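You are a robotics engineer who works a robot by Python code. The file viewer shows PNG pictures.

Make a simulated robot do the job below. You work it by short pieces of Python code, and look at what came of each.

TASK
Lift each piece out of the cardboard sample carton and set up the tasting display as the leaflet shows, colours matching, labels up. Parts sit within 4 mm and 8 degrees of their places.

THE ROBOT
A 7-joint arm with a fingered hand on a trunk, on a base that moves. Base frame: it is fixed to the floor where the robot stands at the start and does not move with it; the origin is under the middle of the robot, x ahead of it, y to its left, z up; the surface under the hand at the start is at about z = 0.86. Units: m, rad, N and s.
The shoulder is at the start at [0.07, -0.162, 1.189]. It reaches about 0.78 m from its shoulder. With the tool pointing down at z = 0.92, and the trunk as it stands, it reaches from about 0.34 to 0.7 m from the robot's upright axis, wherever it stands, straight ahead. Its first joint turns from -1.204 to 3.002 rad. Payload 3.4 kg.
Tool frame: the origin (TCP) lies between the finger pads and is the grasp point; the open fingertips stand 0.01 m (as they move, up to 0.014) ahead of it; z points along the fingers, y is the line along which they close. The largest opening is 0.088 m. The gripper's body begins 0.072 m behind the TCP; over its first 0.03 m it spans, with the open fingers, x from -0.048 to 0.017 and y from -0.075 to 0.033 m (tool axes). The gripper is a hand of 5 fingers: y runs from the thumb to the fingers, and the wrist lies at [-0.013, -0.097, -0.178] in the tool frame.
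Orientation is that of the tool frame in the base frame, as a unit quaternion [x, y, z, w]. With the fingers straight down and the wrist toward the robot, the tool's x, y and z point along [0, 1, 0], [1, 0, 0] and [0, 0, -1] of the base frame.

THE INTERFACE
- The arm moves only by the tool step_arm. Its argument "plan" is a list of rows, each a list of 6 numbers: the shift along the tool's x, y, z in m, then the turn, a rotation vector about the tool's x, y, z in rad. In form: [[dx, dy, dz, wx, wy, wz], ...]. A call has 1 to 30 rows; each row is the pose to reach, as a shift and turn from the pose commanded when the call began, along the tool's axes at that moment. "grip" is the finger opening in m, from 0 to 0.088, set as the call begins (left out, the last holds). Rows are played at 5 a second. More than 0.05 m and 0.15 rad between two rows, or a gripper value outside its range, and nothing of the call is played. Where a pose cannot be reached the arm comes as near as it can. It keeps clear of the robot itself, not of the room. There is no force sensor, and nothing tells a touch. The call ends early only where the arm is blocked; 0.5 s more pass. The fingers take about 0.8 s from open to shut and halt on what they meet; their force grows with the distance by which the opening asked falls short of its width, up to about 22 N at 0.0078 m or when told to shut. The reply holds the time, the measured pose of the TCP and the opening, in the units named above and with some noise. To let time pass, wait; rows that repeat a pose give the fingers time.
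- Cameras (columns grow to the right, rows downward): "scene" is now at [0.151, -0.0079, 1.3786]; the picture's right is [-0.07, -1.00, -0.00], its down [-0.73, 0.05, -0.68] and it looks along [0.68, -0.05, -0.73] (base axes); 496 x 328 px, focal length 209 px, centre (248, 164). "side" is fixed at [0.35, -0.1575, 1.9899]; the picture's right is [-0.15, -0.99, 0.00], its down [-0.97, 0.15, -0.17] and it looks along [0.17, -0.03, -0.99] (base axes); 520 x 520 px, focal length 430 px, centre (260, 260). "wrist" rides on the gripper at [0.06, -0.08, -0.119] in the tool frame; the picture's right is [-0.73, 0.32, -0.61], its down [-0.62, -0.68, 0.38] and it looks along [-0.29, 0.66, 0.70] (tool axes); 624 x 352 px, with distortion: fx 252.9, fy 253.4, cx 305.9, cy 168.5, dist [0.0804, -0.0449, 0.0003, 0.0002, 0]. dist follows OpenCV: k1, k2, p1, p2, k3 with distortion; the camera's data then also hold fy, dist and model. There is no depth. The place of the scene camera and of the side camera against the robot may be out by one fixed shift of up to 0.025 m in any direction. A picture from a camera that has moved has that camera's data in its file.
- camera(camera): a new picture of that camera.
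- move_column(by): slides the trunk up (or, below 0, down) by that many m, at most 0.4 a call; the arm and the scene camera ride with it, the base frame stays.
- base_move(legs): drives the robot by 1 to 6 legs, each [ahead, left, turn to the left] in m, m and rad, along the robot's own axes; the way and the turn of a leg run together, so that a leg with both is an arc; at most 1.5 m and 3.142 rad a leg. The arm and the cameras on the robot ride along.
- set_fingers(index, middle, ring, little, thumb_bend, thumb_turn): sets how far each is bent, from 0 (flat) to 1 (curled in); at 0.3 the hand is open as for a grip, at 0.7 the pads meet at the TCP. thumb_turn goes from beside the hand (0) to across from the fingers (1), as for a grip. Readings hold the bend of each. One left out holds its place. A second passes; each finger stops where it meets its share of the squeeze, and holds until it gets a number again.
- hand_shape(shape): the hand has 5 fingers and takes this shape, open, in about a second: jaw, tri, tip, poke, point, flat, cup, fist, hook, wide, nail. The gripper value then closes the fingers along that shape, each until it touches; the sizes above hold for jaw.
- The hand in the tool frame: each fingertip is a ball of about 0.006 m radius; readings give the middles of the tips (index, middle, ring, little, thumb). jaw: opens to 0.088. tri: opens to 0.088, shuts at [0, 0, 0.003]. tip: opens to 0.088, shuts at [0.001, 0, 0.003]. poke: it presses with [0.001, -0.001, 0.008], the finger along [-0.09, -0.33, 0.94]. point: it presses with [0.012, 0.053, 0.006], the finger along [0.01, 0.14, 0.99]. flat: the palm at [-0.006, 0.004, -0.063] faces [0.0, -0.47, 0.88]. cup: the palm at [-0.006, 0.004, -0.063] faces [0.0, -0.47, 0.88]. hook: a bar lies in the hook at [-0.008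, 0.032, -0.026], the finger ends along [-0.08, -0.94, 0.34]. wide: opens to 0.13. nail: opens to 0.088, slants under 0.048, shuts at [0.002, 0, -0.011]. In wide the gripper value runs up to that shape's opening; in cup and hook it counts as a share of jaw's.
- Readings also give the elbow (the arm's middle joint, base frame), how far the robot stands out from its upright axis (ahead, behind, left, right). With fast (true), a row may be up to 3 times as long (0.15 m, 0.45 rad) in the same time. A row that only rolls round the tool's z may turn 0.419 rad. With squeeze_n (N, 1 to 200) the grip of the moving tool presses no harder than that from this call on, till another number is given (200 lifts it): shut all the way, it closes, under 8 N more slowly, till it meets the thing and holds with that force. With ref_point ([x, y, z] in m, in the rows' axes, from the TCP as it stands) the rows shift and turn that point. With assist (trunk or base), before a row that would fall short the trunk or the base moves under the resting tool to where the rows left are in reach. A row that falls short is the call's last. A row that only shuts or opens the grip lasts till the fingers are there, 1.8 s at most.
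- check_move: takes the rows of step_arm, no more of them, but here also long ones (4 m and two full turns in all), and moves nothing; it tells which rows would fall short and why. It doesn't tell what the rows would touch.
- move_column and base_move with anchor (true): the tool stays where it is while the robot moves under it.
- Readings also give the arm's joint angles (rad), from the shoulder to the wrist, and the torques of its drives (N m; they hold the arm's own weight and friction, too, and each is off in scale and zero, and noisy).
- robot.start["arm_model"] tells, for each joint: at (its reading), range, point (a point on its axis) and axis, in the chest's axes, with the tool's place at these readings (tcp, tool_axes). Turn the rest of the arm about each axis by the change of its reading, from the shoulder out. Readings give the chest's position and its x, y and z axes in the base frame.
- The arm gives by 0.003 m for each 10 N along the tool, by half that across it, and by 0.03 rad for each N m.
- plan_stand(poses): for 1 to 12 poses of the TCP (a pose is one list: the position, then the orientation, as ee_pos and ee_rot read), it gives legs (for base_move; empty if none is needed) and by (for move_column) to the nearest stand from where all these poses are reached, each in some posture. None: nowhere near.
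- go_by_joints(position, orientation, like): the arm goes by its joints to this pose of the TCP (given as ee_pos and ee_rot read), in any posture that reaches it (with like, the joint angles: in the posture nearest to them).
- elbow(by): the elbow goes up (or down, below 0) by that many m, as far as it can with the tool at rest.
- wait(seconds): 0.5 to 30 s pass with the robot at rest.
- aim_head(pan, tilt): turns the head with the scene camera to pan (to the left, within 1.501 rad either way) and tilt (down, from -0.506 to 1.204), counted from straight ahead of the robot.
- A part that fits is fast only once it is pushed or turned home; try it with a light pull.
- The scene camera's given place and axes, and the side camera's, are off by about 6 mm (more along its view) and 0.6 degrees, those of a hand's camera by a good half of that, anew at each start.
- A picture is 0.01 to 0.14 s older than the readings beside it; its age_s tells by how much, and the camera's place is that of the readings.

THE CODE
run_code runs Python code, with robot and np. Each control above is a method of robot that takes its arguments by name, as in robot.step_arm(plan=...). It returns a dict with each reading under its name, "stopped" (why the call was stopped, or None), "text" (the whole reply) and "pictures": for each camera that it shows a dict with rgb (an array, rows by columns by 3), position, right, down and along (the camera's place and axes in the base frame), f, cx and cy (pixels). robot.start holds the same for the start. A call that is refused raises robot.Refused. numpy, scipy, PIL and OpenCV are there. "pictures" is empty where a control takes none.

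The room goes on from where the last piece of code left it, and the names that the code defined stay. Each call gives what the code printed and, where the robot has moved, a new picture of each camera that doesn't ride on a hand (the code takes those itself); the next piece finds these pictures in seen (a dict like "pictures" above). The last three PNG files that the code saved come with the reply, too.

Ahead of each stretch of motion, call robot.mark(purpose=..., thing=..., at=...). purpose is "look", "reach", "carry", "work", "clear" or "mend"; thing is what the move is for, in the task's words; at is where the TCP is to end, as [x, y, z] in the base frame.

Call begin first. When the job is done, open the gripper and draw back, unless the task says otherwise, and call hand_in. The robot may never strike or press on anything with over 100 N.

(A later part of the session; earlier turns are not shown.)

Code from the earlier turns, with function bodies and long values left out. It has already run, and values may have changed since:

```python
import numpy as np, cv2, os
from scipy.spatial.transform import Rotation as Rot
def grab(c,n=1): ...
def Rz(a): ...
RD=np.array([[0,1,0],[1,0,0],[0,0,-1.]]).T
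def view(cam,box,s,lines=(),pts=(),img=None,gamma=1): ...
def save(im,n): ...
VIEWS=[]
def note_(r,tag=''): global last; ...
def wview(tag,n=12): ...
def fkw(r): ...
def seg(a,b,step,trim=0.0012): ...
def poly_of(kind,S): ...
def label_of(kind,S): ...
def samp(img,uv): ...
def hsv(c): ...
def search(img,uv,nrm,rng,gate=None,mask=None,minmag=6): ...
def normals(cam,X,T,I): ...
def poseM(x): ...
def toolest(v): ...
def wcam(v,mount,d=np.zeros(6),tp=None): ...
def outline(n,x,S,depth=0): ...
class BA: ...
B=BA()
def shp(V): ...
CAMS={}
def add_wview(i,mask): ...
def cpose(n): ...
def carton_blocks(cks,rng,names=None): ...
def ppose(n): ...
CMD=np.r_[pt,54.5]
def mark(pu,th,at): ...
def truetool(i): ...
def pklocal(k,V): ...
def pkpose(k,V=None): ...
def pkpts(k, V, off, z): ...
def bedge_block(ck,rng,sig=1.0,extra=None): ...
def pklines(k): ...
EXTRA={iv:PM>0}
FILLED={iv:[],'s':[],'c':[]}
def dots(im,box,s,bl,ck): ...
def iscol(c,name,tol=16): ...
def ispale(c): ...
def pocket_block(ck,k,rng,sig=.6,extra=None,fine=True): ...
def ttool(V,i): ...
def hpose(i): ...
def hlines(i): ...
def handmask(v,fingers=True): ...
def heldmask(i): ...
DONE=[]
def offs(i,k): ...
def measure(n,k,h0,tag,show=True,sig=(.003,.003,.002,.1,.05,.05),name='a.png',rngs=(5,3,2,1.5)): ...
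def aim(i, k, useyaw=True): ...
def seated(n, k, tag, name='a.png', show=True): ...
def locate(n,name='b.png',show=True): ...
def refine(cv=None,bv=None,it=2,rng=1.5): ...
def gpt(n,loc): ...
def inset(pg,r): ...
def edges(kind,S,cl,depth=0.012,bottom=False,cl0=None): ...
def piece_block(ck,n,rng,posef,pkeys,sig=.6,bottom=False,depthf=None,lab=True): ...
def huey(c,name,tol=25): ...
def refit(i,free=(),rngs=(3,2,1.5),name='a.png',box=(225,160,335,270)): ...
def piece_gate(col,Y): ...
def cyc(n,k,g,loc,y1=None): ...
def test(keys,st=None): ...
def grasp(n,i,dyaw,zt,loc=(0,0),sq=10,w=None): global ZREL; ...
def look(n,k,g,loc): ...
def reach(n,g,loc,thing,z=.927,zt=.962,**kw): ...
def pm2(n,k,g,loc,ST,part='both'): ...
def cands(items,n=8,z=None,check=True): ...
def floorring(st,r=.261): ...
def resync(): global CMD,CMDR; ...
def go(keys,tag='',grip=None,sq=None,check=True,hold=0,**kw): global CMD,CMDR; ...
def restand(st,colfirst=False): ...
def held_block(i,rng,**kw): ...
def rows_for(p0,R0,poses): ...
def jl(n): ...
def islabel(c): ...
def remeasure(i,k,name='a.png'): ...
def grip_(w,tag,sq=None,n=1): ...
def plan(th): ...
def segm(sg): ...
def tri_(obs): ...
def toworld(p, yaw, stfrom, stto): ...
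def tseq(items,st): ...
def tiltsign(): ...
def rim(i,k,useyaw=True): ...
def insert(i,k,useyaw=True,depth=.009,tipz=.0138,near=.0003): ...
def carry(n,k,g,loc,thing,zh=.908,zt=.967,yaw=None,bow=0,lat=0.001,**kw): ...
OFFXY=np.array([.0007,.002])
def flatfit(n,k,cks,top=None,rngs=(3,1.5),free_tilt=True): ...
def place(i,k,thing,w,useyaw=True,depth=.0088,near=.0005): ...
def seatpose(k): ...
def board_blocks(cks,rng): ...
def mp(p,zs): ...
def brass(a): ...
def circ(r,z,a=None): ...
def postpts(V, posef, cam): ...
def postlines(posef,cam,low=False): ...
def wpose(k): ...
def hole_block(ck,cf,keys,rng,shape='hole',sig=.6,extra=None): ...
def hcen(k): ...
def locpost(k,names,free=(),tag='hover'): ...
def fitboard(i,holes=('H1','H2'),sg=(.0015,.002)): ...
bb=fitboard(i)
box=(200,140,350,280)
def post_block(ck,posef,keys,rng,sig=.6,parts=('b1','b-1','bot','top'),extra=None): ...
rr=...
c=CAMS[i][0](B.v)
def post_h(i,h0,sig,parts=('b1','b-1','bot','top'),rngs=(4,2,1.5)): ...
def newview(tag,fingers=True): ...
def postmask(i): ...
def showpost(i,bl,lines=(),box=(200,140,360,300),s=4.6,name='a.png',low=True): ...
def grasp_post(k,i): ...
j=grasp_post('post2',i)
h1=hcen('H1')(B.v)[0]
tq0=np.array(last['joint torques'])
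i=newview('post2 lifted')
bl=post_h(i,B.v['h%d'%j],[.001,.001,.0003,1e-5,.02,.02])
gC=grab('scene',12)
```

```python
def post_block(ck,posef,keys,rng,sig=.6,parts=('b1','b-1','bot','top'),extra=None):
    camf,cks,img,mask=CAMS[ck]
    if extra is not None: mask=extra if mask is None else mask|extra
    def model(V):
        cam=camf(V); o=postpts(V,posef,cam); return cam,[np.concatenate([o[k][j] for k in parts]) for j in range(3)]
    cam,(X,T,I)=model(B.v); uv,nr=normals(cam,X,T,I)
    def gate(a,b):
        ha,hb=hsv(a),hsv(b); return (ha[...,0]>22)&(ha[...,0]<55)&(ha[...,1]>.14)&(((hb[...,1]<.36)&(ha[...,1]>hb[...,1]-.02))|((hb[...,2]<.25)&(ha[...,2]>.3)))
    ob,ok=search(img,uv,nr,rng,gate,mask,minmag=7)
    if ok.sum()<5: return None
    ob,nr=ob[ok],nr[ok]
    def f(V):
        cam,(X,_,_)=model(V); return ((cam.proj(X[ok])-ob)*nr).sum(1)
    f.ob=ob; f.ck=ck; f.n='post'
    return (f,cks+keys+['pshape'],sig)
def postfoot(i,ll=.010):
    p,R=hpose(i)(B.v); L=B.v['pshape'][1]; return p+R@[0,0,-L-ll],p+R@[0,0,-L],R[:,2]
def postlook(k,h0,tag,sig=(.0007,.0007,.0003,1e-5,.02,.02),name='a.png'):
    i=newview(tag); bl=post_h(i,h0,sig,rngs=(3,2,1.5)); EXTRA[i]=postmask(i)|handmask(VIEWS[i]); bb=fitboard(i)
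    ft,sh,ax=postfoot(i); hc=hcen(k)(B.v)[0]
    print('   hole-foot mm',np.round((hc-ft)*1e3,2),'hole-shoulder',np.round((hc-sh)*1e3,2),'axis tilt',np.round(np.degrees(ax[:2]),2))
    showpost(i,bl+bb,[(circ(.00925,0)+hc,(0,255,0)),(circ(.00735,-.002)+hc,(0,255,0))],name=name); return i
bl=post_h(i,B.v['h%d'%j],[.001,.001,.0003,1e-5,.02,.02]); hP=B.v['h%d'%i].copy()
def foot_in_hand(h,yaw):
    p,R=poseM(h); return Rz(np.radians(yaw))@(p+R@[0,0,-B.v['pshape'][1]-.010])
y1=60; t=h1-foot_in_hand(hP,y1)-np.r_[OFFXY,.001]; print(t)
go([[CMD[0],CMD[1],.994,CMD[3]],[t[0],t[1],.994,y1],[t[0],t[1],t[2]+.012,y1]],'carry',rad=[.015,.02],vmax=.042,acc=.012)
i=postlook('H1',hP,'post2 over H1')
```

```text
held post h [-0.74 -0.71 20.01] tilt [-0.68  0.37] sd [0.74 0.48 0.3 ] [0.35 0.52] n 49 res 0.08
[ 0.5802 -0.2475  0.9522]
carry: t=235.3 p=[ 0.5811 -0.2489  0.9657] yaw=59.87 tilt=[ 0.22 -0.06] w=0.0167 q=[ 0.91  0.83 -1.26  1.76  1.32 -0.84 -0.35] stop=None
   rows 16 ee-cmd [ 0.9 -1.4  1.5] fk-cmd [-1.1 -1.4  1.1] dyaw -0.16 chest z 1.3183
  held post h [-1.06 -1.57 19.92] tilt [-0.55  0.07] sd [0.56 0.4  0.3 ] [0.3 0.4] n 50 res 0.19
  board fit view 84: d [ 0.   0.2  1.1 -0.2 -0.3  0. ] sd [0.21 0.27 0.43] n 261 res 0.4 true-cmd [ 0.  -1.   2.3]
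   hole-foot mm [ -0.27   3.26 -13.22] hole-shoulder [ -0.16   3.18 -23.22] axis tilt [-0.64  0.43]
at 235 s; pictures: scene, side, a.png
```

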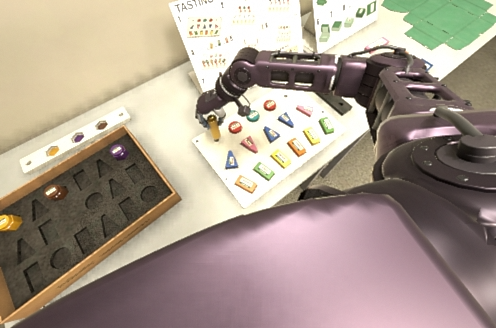

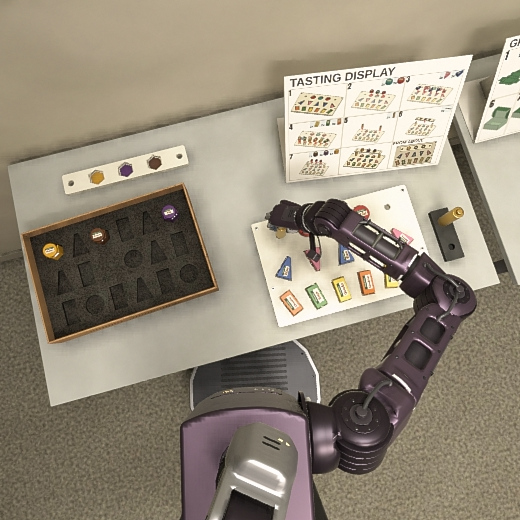

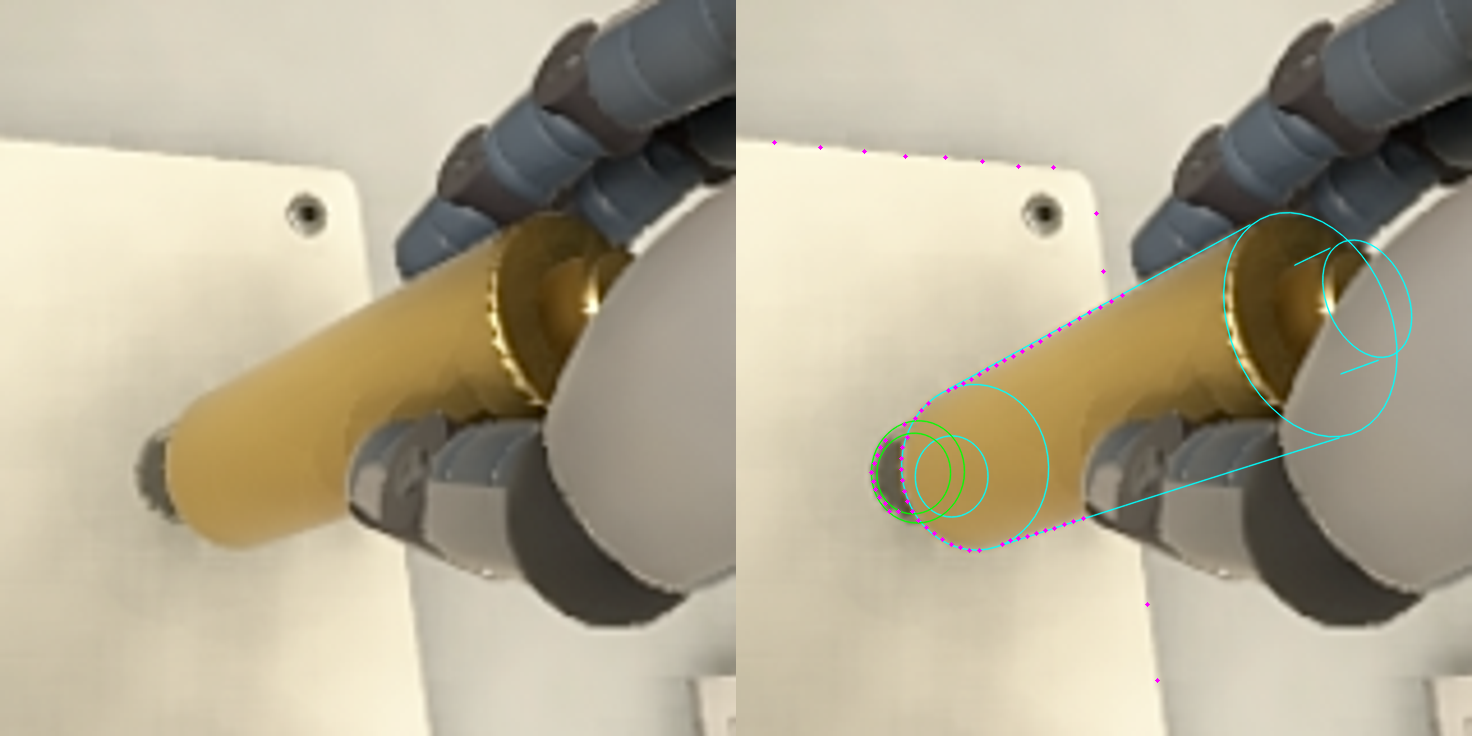

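```python
def post_rim(i,k,gap=.004):
    ft,sh,ax=postfoot(i); hc=hcen(k)(B.v)[0]; d=hc-ft; a=CMD+np.r_[d,0]; dz=-d[2]
    go([a+[0,0,gap+(dz-gap)*.55,0],a+[0,0,gap,0]],'rim',vmax=.0035,rad=.002,v0=.003,v1=.003)
    return postlook(k,B.v['h%d'%i],'post at rim')
i=post_rim(i,'H1')
```

```text
rim: t=236.3 p=[ 0.5803 -0.245   0.9567] yaw=59.87 tilt=[ 0.11 -0.03] w=0.0167 q=[ 0.9   0.82 -1.27  1.74  1.3  -0.83 -0.35] stop=None
   rows 3 ee-cmd [ 0.4 -0.8  1.7] fk-cmd [-1.6 -2.   0.2] dyaw -0.09 chest z 1.3183
  held post h [-1.01 -1.78 19.85] tilt [-0.44  0.05] sd [0.57 0.4  0.3 ] [0.3 0.4] n 49 res 0.17
  board fit view 85: d [ 0.3  0.3  0.3 -0.2 -0.1  0.3] sd [0.19 0.26 0.41] n 242 res 0.3 true-cmd [ 0.1 -0.7  1.2]
   hole-foot mm [ 0.03 -0.26 -2.87] hole-shoulder [  0.11  -0.33 -12.87] axis tilt [-0.45  0.41]
at 236 s; pictures: scene, side, a.png
```

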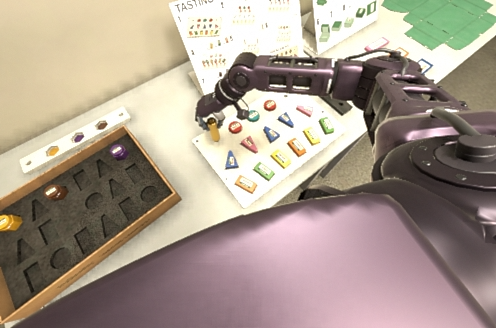

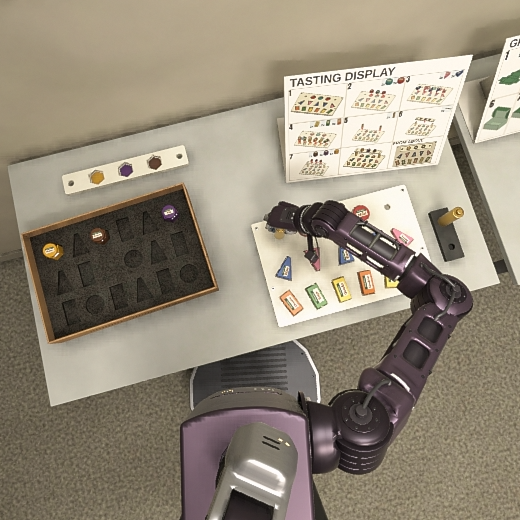

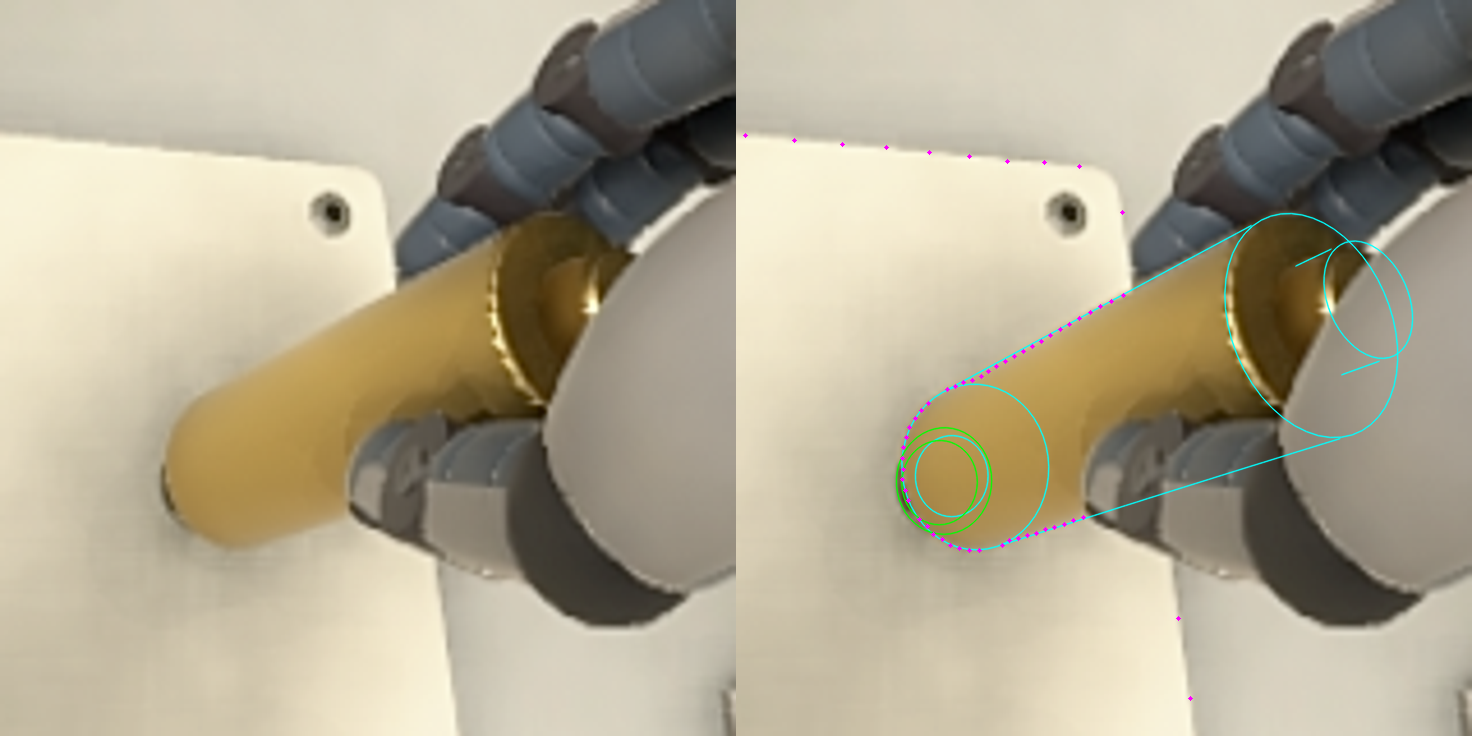

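```python
def force(r0,r1):
    q=np.array(r1['joint angles']); p0,R0=fkw(r1); J=np.zeros((6,7))
    for k in range(7):
        r=dict(r1); qq=q.copy(); qq[k]+=1e-4; r['joint angles']=list(qq); p,R=fkw(r); J[:3,k]=(p-p0)/1e-4; J[3:,k]=Rot.from_matrix(R@R0.T).as_rotvec()/1e-4
    dt=np.array(r1['joint torques'])-r0['joint torques']; w=1/np.array([.6,.6,.5,.3,.1,.08,.08])
    A=np.r_[J.T*w[:,None],np.diag([1/30]*3+[1/.5]*3)]; F=np.linalg.lstsq(A,np.r_[dt*w,np.zeros(6)],rcond=None)[0]
    print('   force on the world N',np.round(F[:3],1),'moment',np.round(F[3:],2),'dtorque',np.round(dt,2)); return F
rfree=last
ft,sh,ax=postfoot(i); hc=hcen('H1')(B.v)[0]; d=hc-sh; ZS=CMD[2]+d[2]
mark('work','post',[CMD[0],CMD[1],ZS])
go([CMD+[d[0]*.7,d[1]*.7,-.004,0],CMD+[d[0]*.7,d[1]*.7,d[2]-.003,0]],'press',vmax=.0035,rad=.002,v0=.003,v1=.003)
force(rfree,last); i0=i
i=postlook('H1',B.v['h%d'%i],'post pressed',sig=(.0007,.0007,.001,1e-5,.02,.02))
```

```text
press: t=237.5 p=[ 0.5813 -0.2452  0.9424] yaw=59.87 tilt=[0.25 0.05] w=0.0167 q=[ 0.88  0.8  -1.28  1.7   1.3  -0.8  -0.39] stop=None
   rows 5 ee-cmd [ 1.3 -0.8  3.3] fk-cmd [ 2.7 -0.6  4. ] dyaw -0.07 chest z 1.3191
   force on the world N [ 2.   1.4 -8.4] moment [-0.01  0.38  0.32] dtorque [-3.09 -0.91 -2.31 -1.27 -0.13 -0.66 -0.15]
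  held post h [-1.1  -2.21 19.38] tilt [ 0.11 -0.29] sd [0.56 0.4  0.85] [0.34 0.43] n 50 res 0.12
  board fit view 86: d [-0.6 -0.1 -0.  -0.4 -0.4  1.1] sd [0.17 0.24 0.37] n 268 res 0.3 true-cmd [ 0.9 -0.6  3.6]
   hole-foot mm [-0.99 -0.89 11.11] hole-shoulder [-0.92 -0.85  1.11] axis tilt [-0.36 -0.24]
at 238 s; pictures: scene, side, a.png
```

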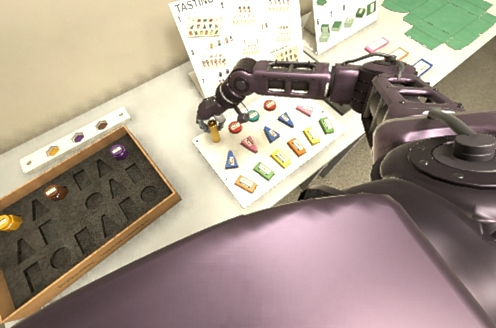

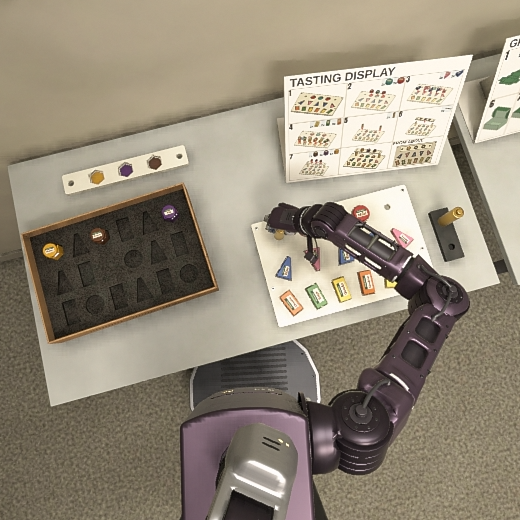

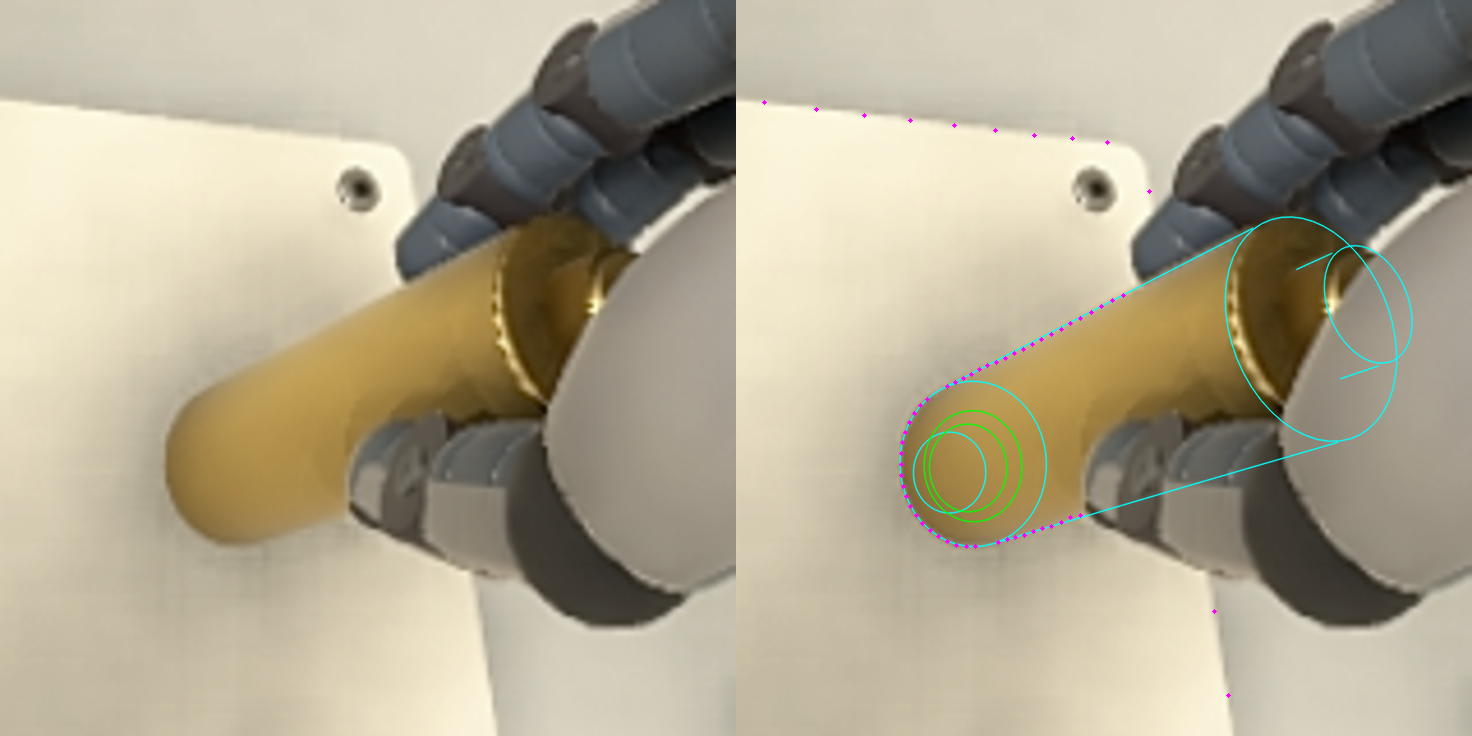

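```python
go([CMD+[-.0004,-.0003,-.003,0]],'press home',vmax=.003,v0=.003,v1=.003)
force(rfree,last); i1=postlook('H1',B.v['h%d'%i],'post home',sig=(.0007,.0007,.001,1e-5,.02,.02),name='b.png')
go([[CMD[0],CMD[1],ZS+.003,CMD[3]]],'pull',vmax=.004,v0=.003,v1=.003)
force(rfree,last); i2=postlook('H1',B.v['h%d'%i],'post pulled',sig=(.0007,.0007,.001,1e-5,.02,.02))
```

```text
press home: t=238.2 p=[ 0.5809 -0.2448  0.9421] yaw=59.87 tilt=[ 0.47 -0.01] w=0.0172 q=[ 0.87  0.8  -1.28  1.7   1.3  -0.79 -0.38] stop=None
   rows 2 ee-cmd [ 1.3 -0.1  6. ] fk-cmd [ 2.7 -0.1  6.2] dyaw -0.16 chest z 1.3191
   force on the world N [  1.2   1.8 -11.2] moment [-0.03  0.42  0.27] dtorque [-4.42 -0.98 -3.54 -1.53 -0.07 -1.   -0.09]
  held post h [-1.05 -2.38 19.17] tilt [-0.04 -0.17] sd [0.56 0.4  0.85] [0.34 0.43] n 50 res 0.1
  board fit view 87: d [-0.9  0.1  0.1 -0.3 -0.4  1.1] sd [0.17 0.22 0.35] n 266 res 0.29 true-cmd [1.  0.  6.3]
   hole-foot mm [-1.19 -0.91 11.65] hole-shoulder [-1.08 -0.89  1.65] axis tilt [-0.64 -0.07]
pull: t=239.1 p=[ 0.5799 -0.2442  0.9468] yaw=59.87 tilt=[ 0.08 -0.14] w=0.0174 q=[ 0.88  0.8  -1.27  1.71  1.3  -0.81 -0.37] stop=None
   rows 3 ee-cmd [0.3 0.5 1.7] fk-cmd [ 1.6 -1.1  0.7] dyaw -0.23 chest z 1.3194
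   force on the world N [0.6 0.1 1.6] moment [-0.08  0.28  0.19] dtorque [ 0.93 -0.36  0.21  0.15  0.12 -0.07 -0.04]
  held post h [-0.94 -2.15 18.94] tilt [-0.44  0.12] sd [0.57 0.4  0.85] [0.34 0.43] n 50 res 0.14
  board fit view 88: d [-0.1  0.4 -0.4 -0.2 -0.1  0.4] sd [0.17 0.26 0.39] n 253 res 0.38 true-cmd [1.1 0.1 0.6]
   hole-foot mm [-0.98 -0.28  8.51] hole-shoulder [-0.91 -0.37 -1.49] axis tilt [-0.44  0.52]
at 239 s; pictures: scene, side, b.png, a.png
```

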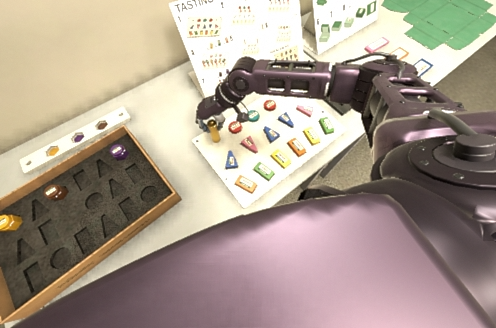

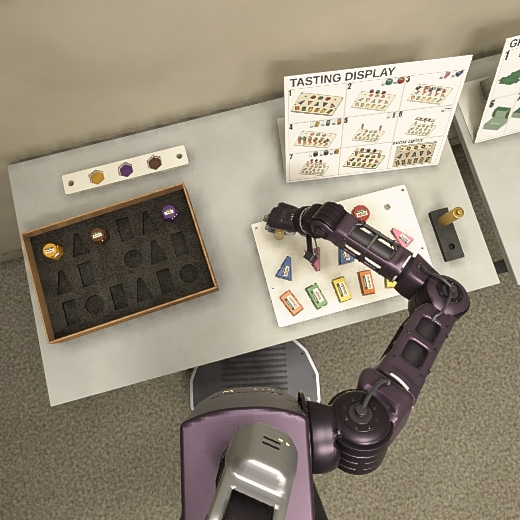

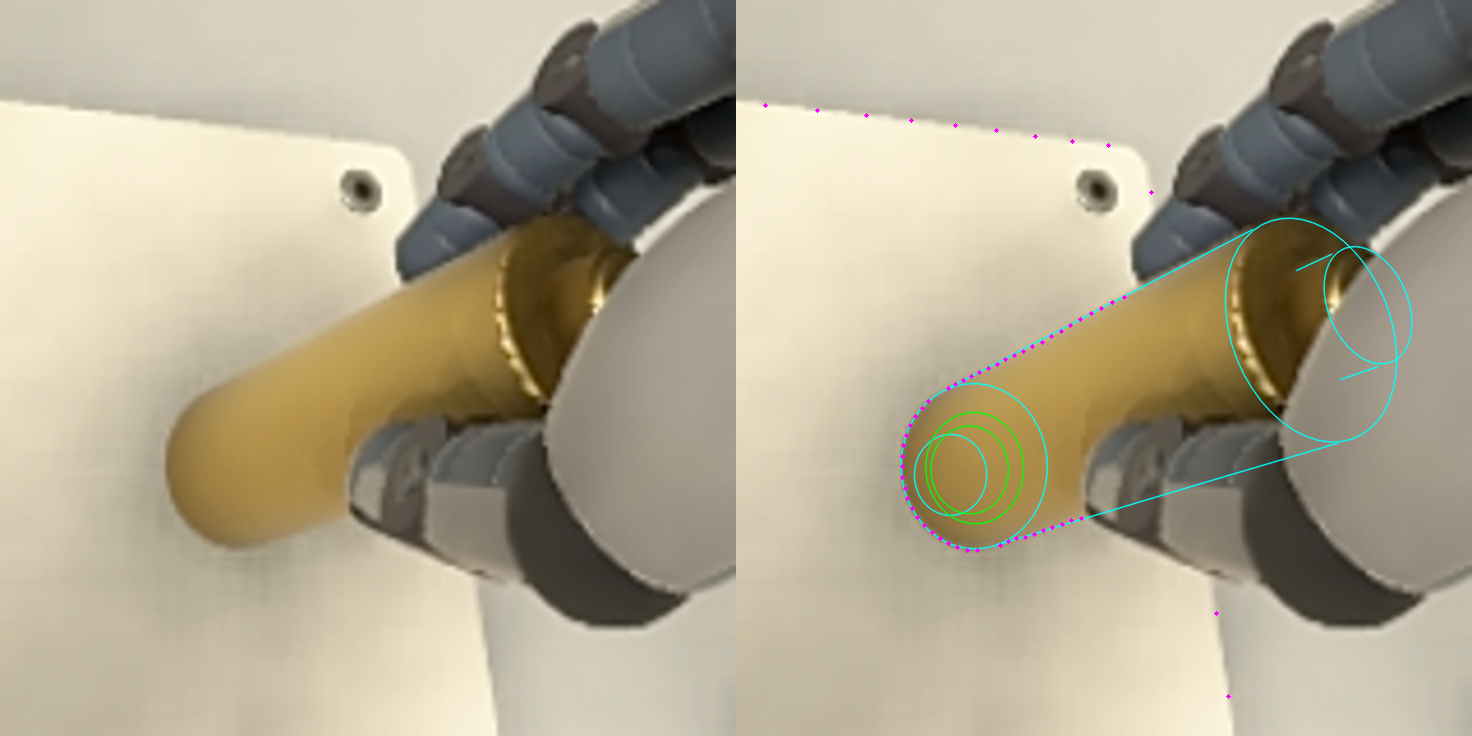

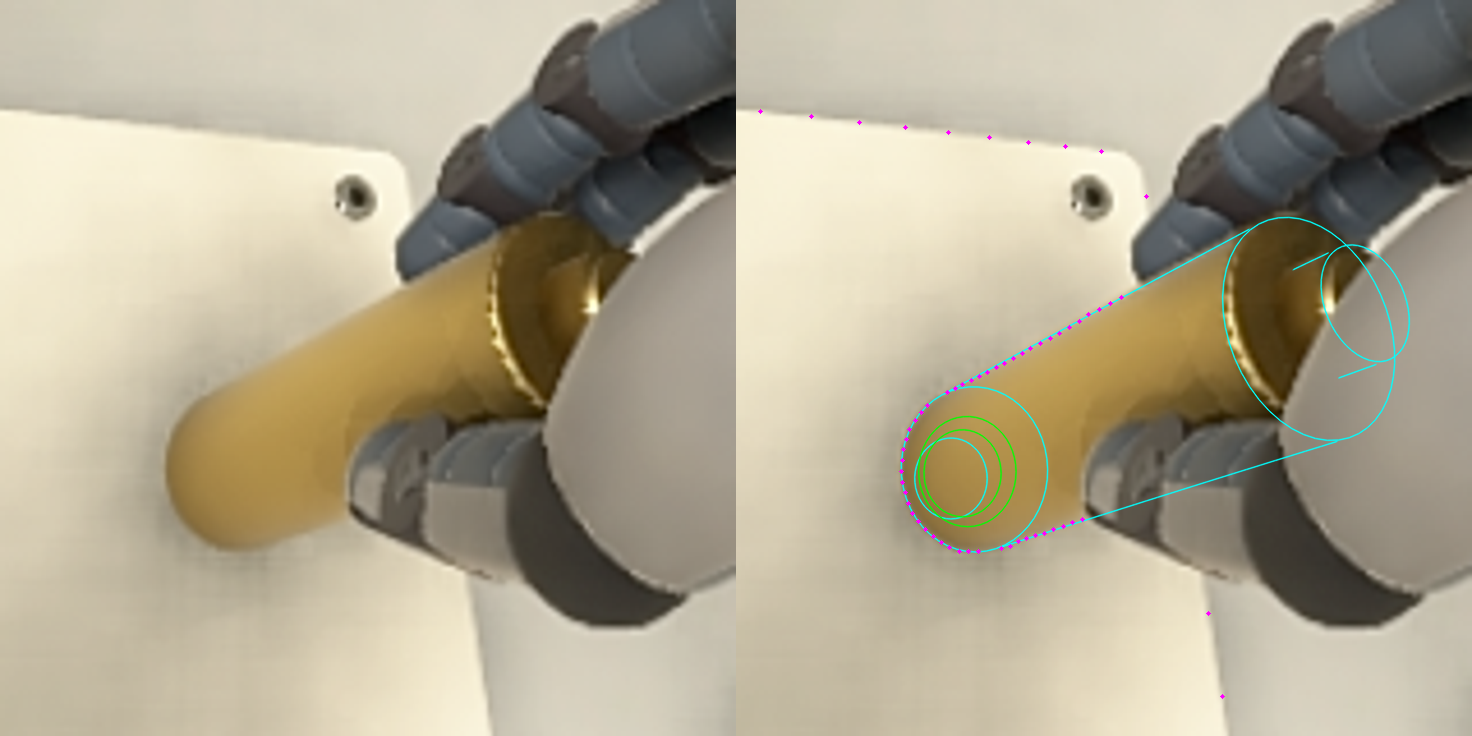

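```python
def rd(n=10):
    rs=[robot.camera(camera='scene') for _ in range(n)]; r=dict(rs[-1]); r.pop('pictures')
    for k in ('joint torques','joint angles','ee_pos'): r[k]=np.mean([x[k] for x in rs],0)
    print('   torque sd',np.round(np.std([x['joint torques'] for x in rs],0),2),'mean',np.round(r['joint torques'],2),'ee-cmd',np.round((r['ee_pos']-CMD[:3])*1e3,2)); return r
rup=rd()
mark('work','post',[CMD[0],CMD[1],ZS])
go([[CMD[0]+.0002,CMD[1]-.0002,ZS+.026,CMD[3]]],'lift clear',vmax=.010,v0=.004,v1=.004)
rup2=rd(); force(rup,rup2)
i=postlook('H1',hP,'post lifted clear')
i=post_rim(i,'H1'); rfree=rd()
```

```text
Traceback (most recent call last):
  File "code102", line 5, in <module>
    rup=rd()
  File "code102", line 3, in rd
    for k in ('joint torques','joint angles','ee_pos'): r[k]=np.mean([x[k] for x in rs],0)
                                                                      ~^^^
KeyError: 'joint torques'
at 239 s; pictures: none, as the robot has not moved
```

```python
rup=last
mark('work','post',[CMD[0],CMD[1],ZS])
go([[CMD[0]+.0002,CMD[1]-.0002,ZS+.024,CMD[3]]],'lift clear',vmax=.010,v0=.004,v1=.004)
rup2=last; force(rup2,rup)
i=postlook('H1',hP,'post lifted clear')
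i=post_rim(i,'H1'); force(rfree,last); rfree=last
```

```text
lift clear: t=240.1 p=[ 0.5816 -0.2453  0.9666] yaw=59.87 tilt=[ 0.19 -0.17] w=0.0174 q=[ 0.91  0.82 -1.26  1.76  1.3  -0.85 -0.34] stop=None
   rows 3 ee-cmd [ 1.8 -0.4  0.5] fk-cmd [ 0.9 -1.   1.6] dyaw -0.17 chest z 1.3195
   force on the world N [-3.1 -0.9  3.7] moment [-0.17 -0.35 -0.25] dtorque [ 0.96  0.85  0.16  0.79  0.01 -0.03  0.06]
  held post h [-1.14 -1.65 19.92] tilt [-0.6   0.03] sd [0.56 0.4  0.29] [0.3 0.4] n 50 res 0.2
  board fit view 89: d [-0.5  0.5  0.1 -0.1 -0.4  1. ] sd [0.21 0.24 0.38] n 258 res 0.24 true-cmd [0.9 0.  1.2]
   hole-foot mm [ -0.79  -0.08 -14.02] hole-shoulder [ -0.68  -0.17 -24.02] axis tilt [-0.67  0.49]
rim: t=241.0 p=[ 0.578  -0.2449  0.958 ] yaw=59.87 tilt=[ 0.19 -0.17] w=0.0174 q=[ 0.89  0.82 -1.26  1.75  1.29 -0.83 -0.34] stop=None
   rows 3 ee-cmd [-1.   0.1  1.9] fk-cmd [-0.9  0.5  2.1] dyaw -0.07 chest z 1.3195
  held post h [-1.1  -1.87 19.85] tilt [-0.5  -0.04] sd [0.56 0.4  0.3 ] [0.3 0.4] n 50 res 0.17
  board fit view 90: d [ 0.2  0.4 -0.3 -0.2 -0.2  0.4] sd [0.2  0.27 0.44] n 235 res 0.33 true-cmd [-0.8  0.8  1.8]
   hole-foot mm [ 1.57 -0.84 -4.55] hole-shoulder [  1.68  -0.91 -14.55] axis tilt [-0.63  0.39]
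   force on the world N [ 0.1 -0.5 -0.1] moment [0.1  0.07 0.13] dtorque [-0.15  0.09  0.09 -0.1   0.04 -0.06 -0.06]
at 241 s; pictures: scene, side, a.png
```

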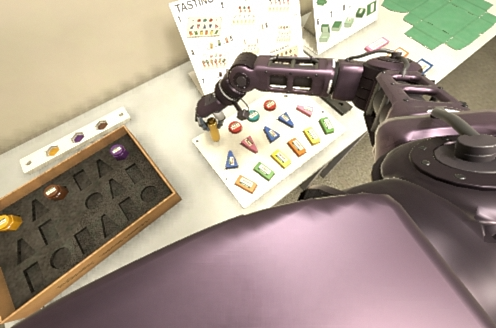

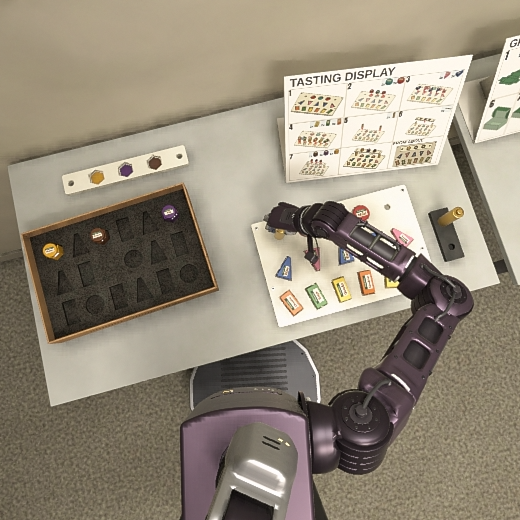

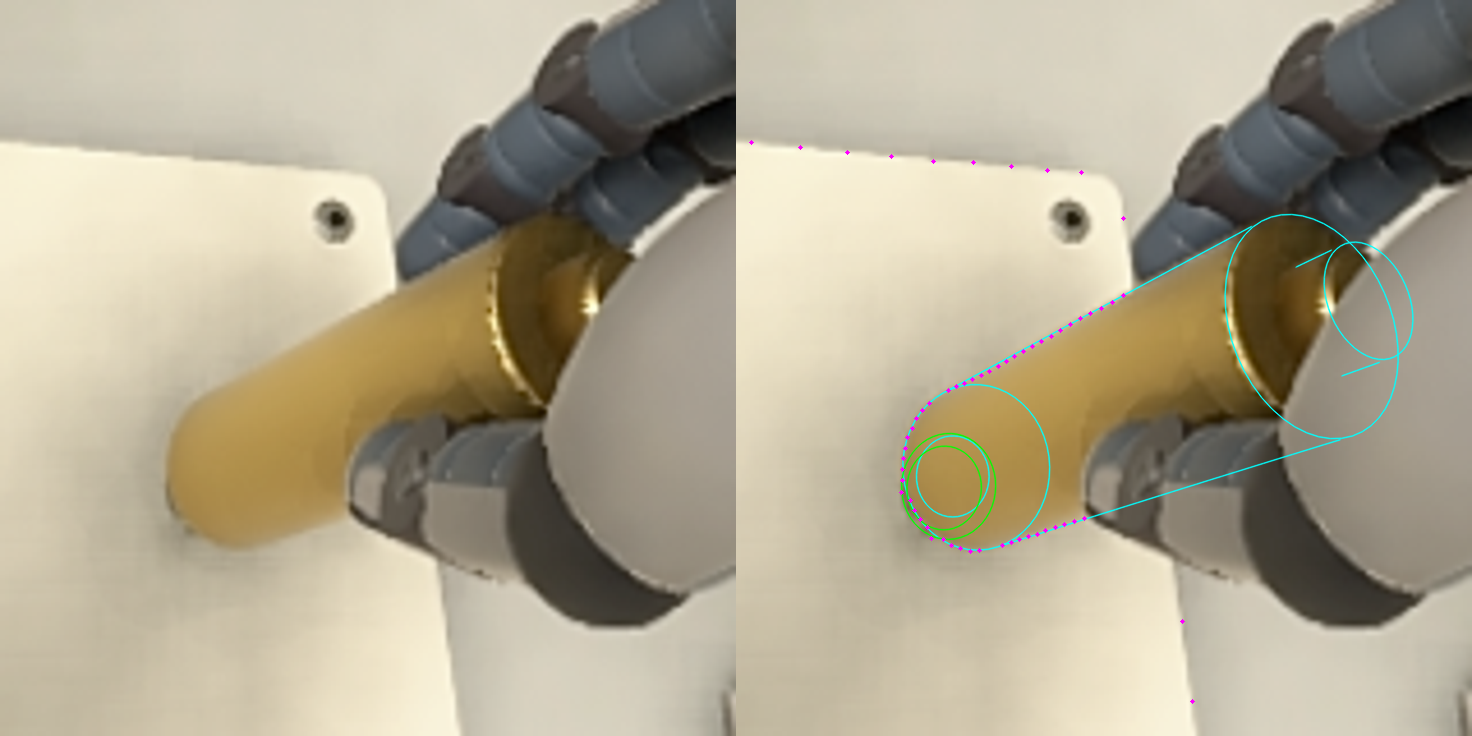

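```python
ft,sh,ax=postfoot(i); hc=hcen('H1')(B.v)[0]; d=hc-sh
xy=CMD[:2]+d[:2]*.65
go([[xy[0],xy[1],CMD[2]-.004,CMD[3]],[xy[0],xy[1],ZS-.011,CMD[3]]],'press',vmax=.004,rad=.002,v0=.003,v1=.003)
force(rfree,last)
i1=postlook('H1',hP,'post pressed 2',sig=(.0007,.0007,.001,1e-5,.02,.02))
```

```text
press: t=242.8 p=[ 0.5805 -0.2455  0.9412] yaw=59.73 tilt=[0.64 0.18] w=0.0177 q=[ 0.86  0.8  -1.26  1.69  1.3  -0.79 -0.4 ] stop=None
   rows 7 ee-cmd [ 0.4  0.1 10.1] fk-cmd [ 1.8 -0.9 10.2] dyaw -0.23 chest z 1.3189
   force on the world N [  0.7   0.6 -19.7] moment [0.04 0.12 0.1 ] dtorque [-7.77  0.38 -6.27 -3.25 -0.63 -1.64 -0.15]
  held post h [-1.33 -2.07 19.77] tilt [-0.12 -0.12] sd [0.56 0.41 0.85] [0.35 0.43] n 50 res 0.16
  board fit view 91: d [-0.4  0.5  0.6 -0.3 -0.   0.3] sd [0.16 0.25 0.37] n 251 res 0.36 true-cmd [ 0.7  0.3 10.9]
   hole-foot mm [-1.38 -0.26 11.46] hole-shoulder [-1.22 -0.24  1.46] axis tilt [-0.9  -0.13]
at 243 s; pictures: scene, side, a.png
```

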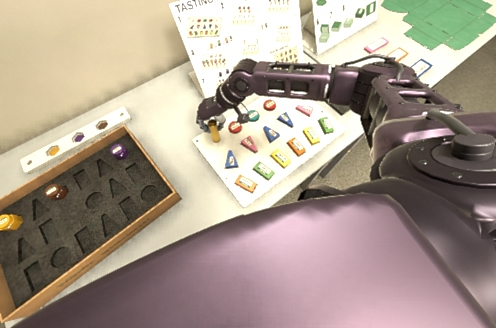

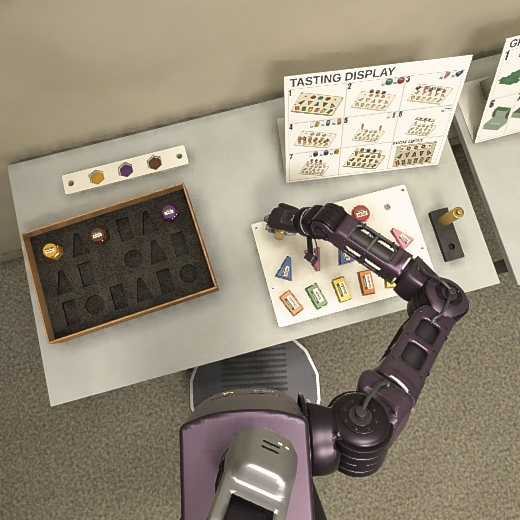

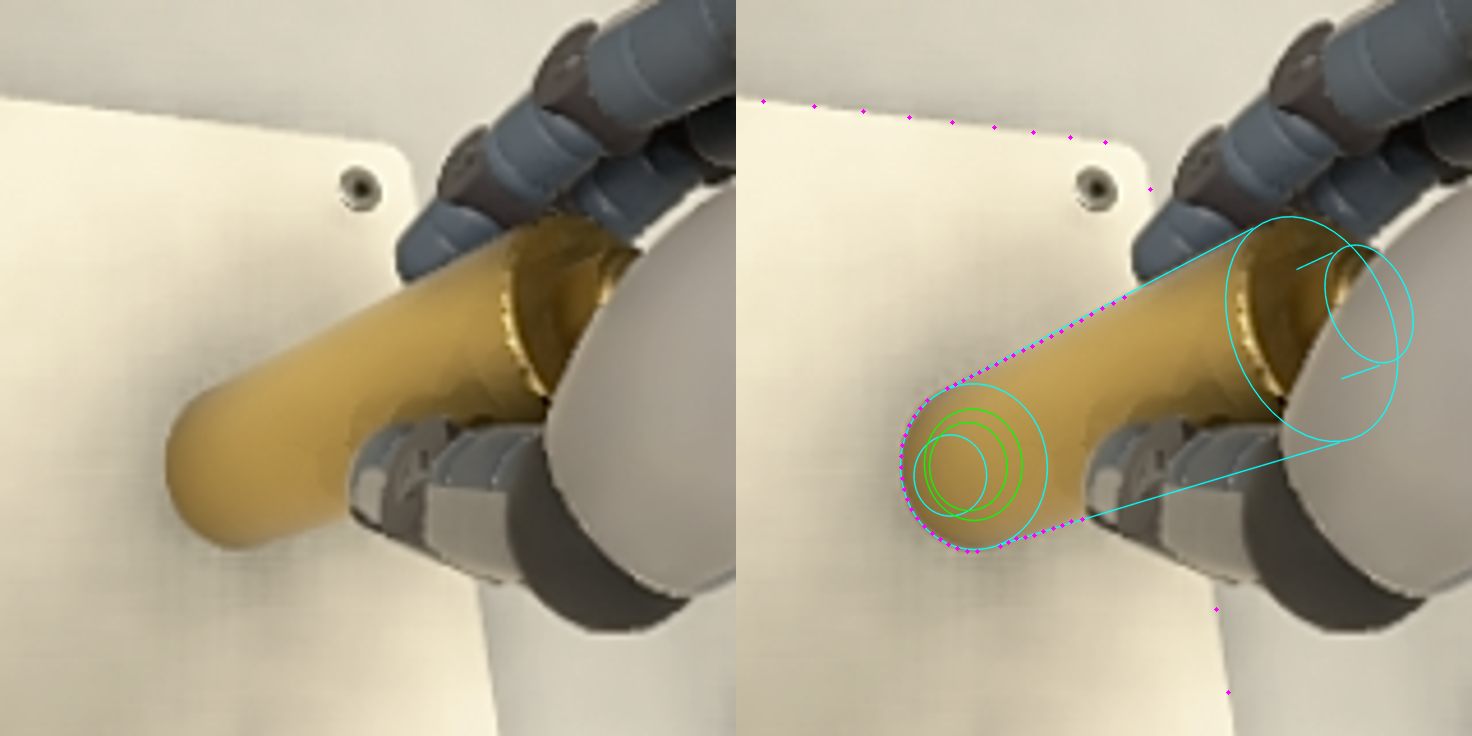

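```python
def ring_block(ck,posef,keys,rng,sig=.5,r=.0128):
    camf,cks,img,mask=CAMS[ck]
    def model(V):
        cam=camf(V); p,R=posef(V); c=(cam.pos-p)@R; a0=np.arctan2(c[1],c[0]); X=circ(r,0,a0+np.linspace(-.9,.9,18))
        return cam,X@R.T+p,np.cross([0,0,1.],X/r)@R.T,(X*.5)@R.T+p
    cam,X,T,I=model(B.v); uv,nr=normals(cam,X,T,I); ob,ok=search(img,uv,nr,rng,lambda a,b:b.sum(-1)>1.25*a.sum(-1),None)
    if ok.sum()<5: return None
    ob,nr=ob[ok],nr[ok]
    def f(V):
        cam,X,_,_=model(V); return ((cam.proj(X[ok])-ob)*nr).sum(1)
    f.ob=ob; f.ck=ck; f.n='ring'; return (f,cks+keys,sig)
def post_h(i,h0,sig,parts=('b1','b-1','bot','top'),rngs=(4,2,1.5),q=False):
    B.add('h%d'%i,h0,sig)
    for rng in rngs:
        bl=[post_block(i,hpose(i),['h%d'%i],rng,parts=parts),ring_block(i,hpose(i),['h%d'%i],rng+1)]; bl=[b for b in bl if b]
        for it in range(2): rr=B.step(bl,['h%d'%i],c=max(1,rng/2))
    p,R=hpose(i)(B.v)
    print('  ',i,VIEWS[i]['tag'][:18].ljust(18),'h',np.round(B.v['h%d'%i][:3]*1e3,2),'tilt',np.round(np.degrees(B.v['h%d'%i][4:]),2),'sd',np.round(B.sd['h%d'%i][:3]*1e3,2),[(len(r),round(float(np.median(np.abs(r))),2)) for r in rr],'top',np.round(p*1e3,1),'tcp z',round(ttool(B.v,i)[0][2]*1e3,1)); return bl
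for k in range(82,92): bl=post_h(k,np.r_[B.v['h%d'%k][:2],.020,B.v['h%d'%k][3:]],[.0007,.0007,.003,1e-5,.02,.02])
showpost(91,bl,box=(260,160,350,250),s=8)
```

```text
82 post2 gripped      h [-1.07 -0.46 20.68] tilt [-0.29  0.09] sd [0.48 0.33 0.67] [(49, 0.1), (14, 0.12)] top [ 481.5 -690.   964.2] tcp z 943.5
   83 post2 lifted       h [-0.54 -0.75 20.03] tilt [-0.66  0.52] sd [0.48 0.34 0.67] [(49, 0.09), (15, 0.12)] top [ 482.1 -690.3  987.6] tcp z 967.5
   84 post2 over H1      h [-0.46 -1.86 19.5 ] tilt [-0.44  0.38] sd [0.48 0.34 0.67] [(50, 0.19), (14, 0.14)] top [ 581.6 -249.7  986. ] tcp z 966.5
   85 post at rim        h [-0.35 -1.96 19.35] tilt [-0.42  0.41] sd [0.48 0.34 0.68] [(49, 0.15), (14, 0.11)] top [ 581.5 -246.1  975.6] tcp z 956.3
   86 post pressed       h [-0.44 -2.35 19.79] tilt [0.27 0.27] sd [0.48 0.35 0.67] [(50, 0.14), (14, 0.11)] top [ 582.7 -246.6  962.5] tcp z 942.7
   87 post home          h [-0.35 -2.36 20.05] tilt [0.07 0.55] sd [0.48 0.35 0.67] [(49, 0.14), (14, 0.17)] top [ 582.3 -246.2  962.5] tcp z 942.4
   88 post pulled        h [-0.29 -2.15 19.15] tilt [-0.44  0.64] sd [0.48 0.34 0.67] [(50, 0.16), (14, 0.12)] top [ 582.4 -245.9  964.9] tcp z 945.8
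   89 post lifted clear  h [-0.69 -1.94 19.48] tilt [-0.5   0.23] sd [0.48 0.34 0.66] [(50, 0.17), (14, 0.14)] top [ 582.  -246.4  986.8] tcp z 967.3
   90 post at rim        h [-0.51 -2.05 19.27] tilt [-0.5   0.24] sd [0.48 0.34 0.67] [(50, 0.17), (14, 0.15)] top [ 579.6 -245.7  977.2] tcp z 957.9
   91 post pressed 2     h [-0.9  -2.51 21.46] tilt [0.52 0.58] sd [0.49 0.35 0.66] [(49, 0.15), (13, 0.07)] top [ 582.2 -247.4  963.5] tcp z 942.0
at 243 s; pictures: a.png
```

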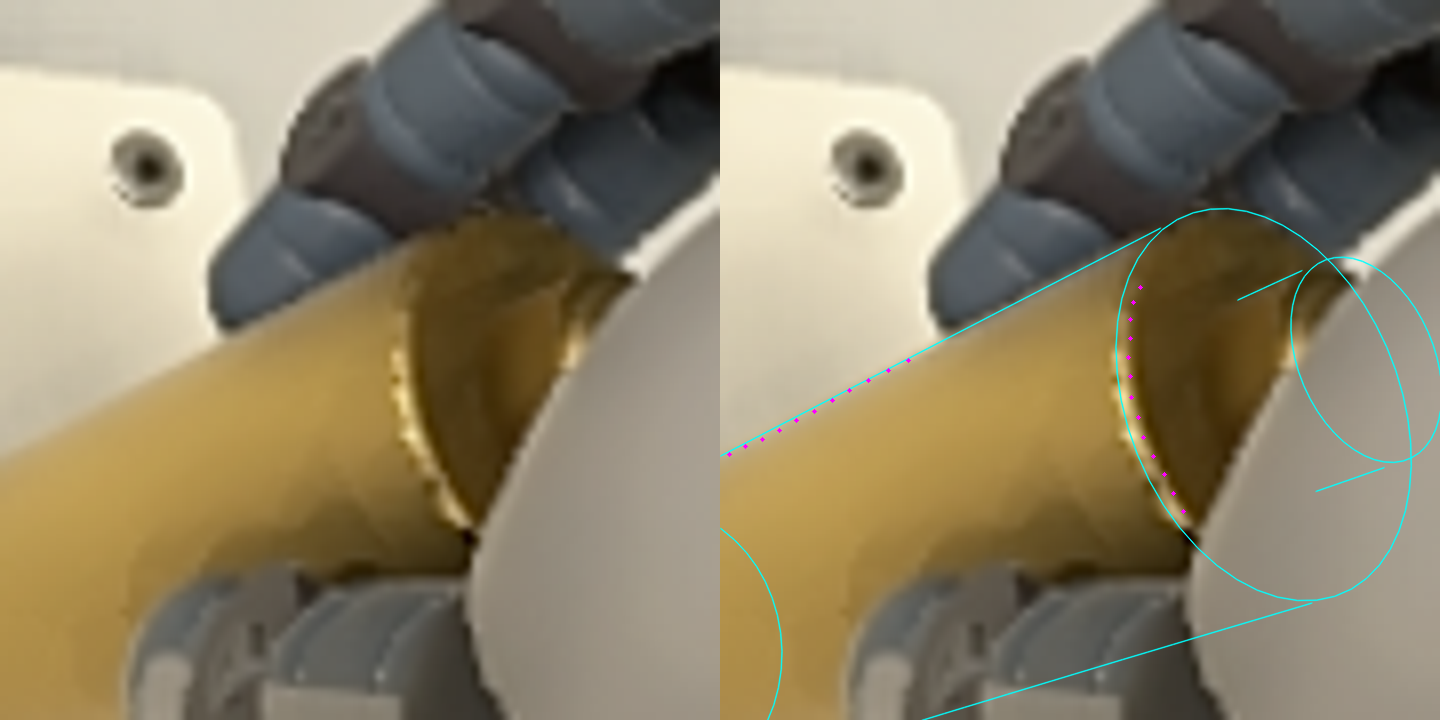

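```python
go([[CMD[0],CMD[1],.9442,CMD[3]]],'pull',vmax=.005,v0=.004,v1=.002)
force(rfree,last); force(rup,last); i2=postlook('H1',B.v['h91'],'post pulled 2',sig=(.0007,.0007,.003,1e-5,.02,.02))
```

```text
pull: t=243.8 p=[ 0.5794 -0.2441  0.943 ] yaw=59.87 tilt=[ 0.11 -0.03] w=0.0177 q=[ 0.87  0.8  -1.26  1.71  1.3  -0.81 -0.38] stop=None
   rows 3 ee-cmd [-0.7  1.5 -1.2] fk-cmd [ 1.  -0.8  0.8] dyaw -0.11 chest z 1.3199
   force on the world N [ 1.3 -0.6  0.1] moment [0.09 0.32 0.21] dtorque [ 0.57  0.02 -0.1  -0.37  0.07 -0.1  -0.03]
   force on the world N [ 0.7 -1.2 -1.6] moment [0.28 0.11 0.15] dtorque [-0.51  0.47 -0.22 -0.62 -0.01 -0.09 -0.05]
   92 post pulled 2      h [-0.37 -2.6  18.81] tilt [-0.12  0.05] sd [0.47 0.34 0.67] [(50, 0.12), (15, 0.14)] top [ 582.4 -246.9  962.7] tcp z 943.8
  board fit view 92: d [-0.6 -0.2 -0.4 -0.6 -0.6  1.3] sd [0.17 0.22 0.35] n 289 res 0.27 true-cmd [-0.3  0.1 -0.8]
   hole-foot mm [-0.4  -0.12 11.02] hole-shoulder [-0.35 -0.16  1.03] axis tilt [-0.25  0.22]
at 244 s; pictures: scene, side, a.png
```

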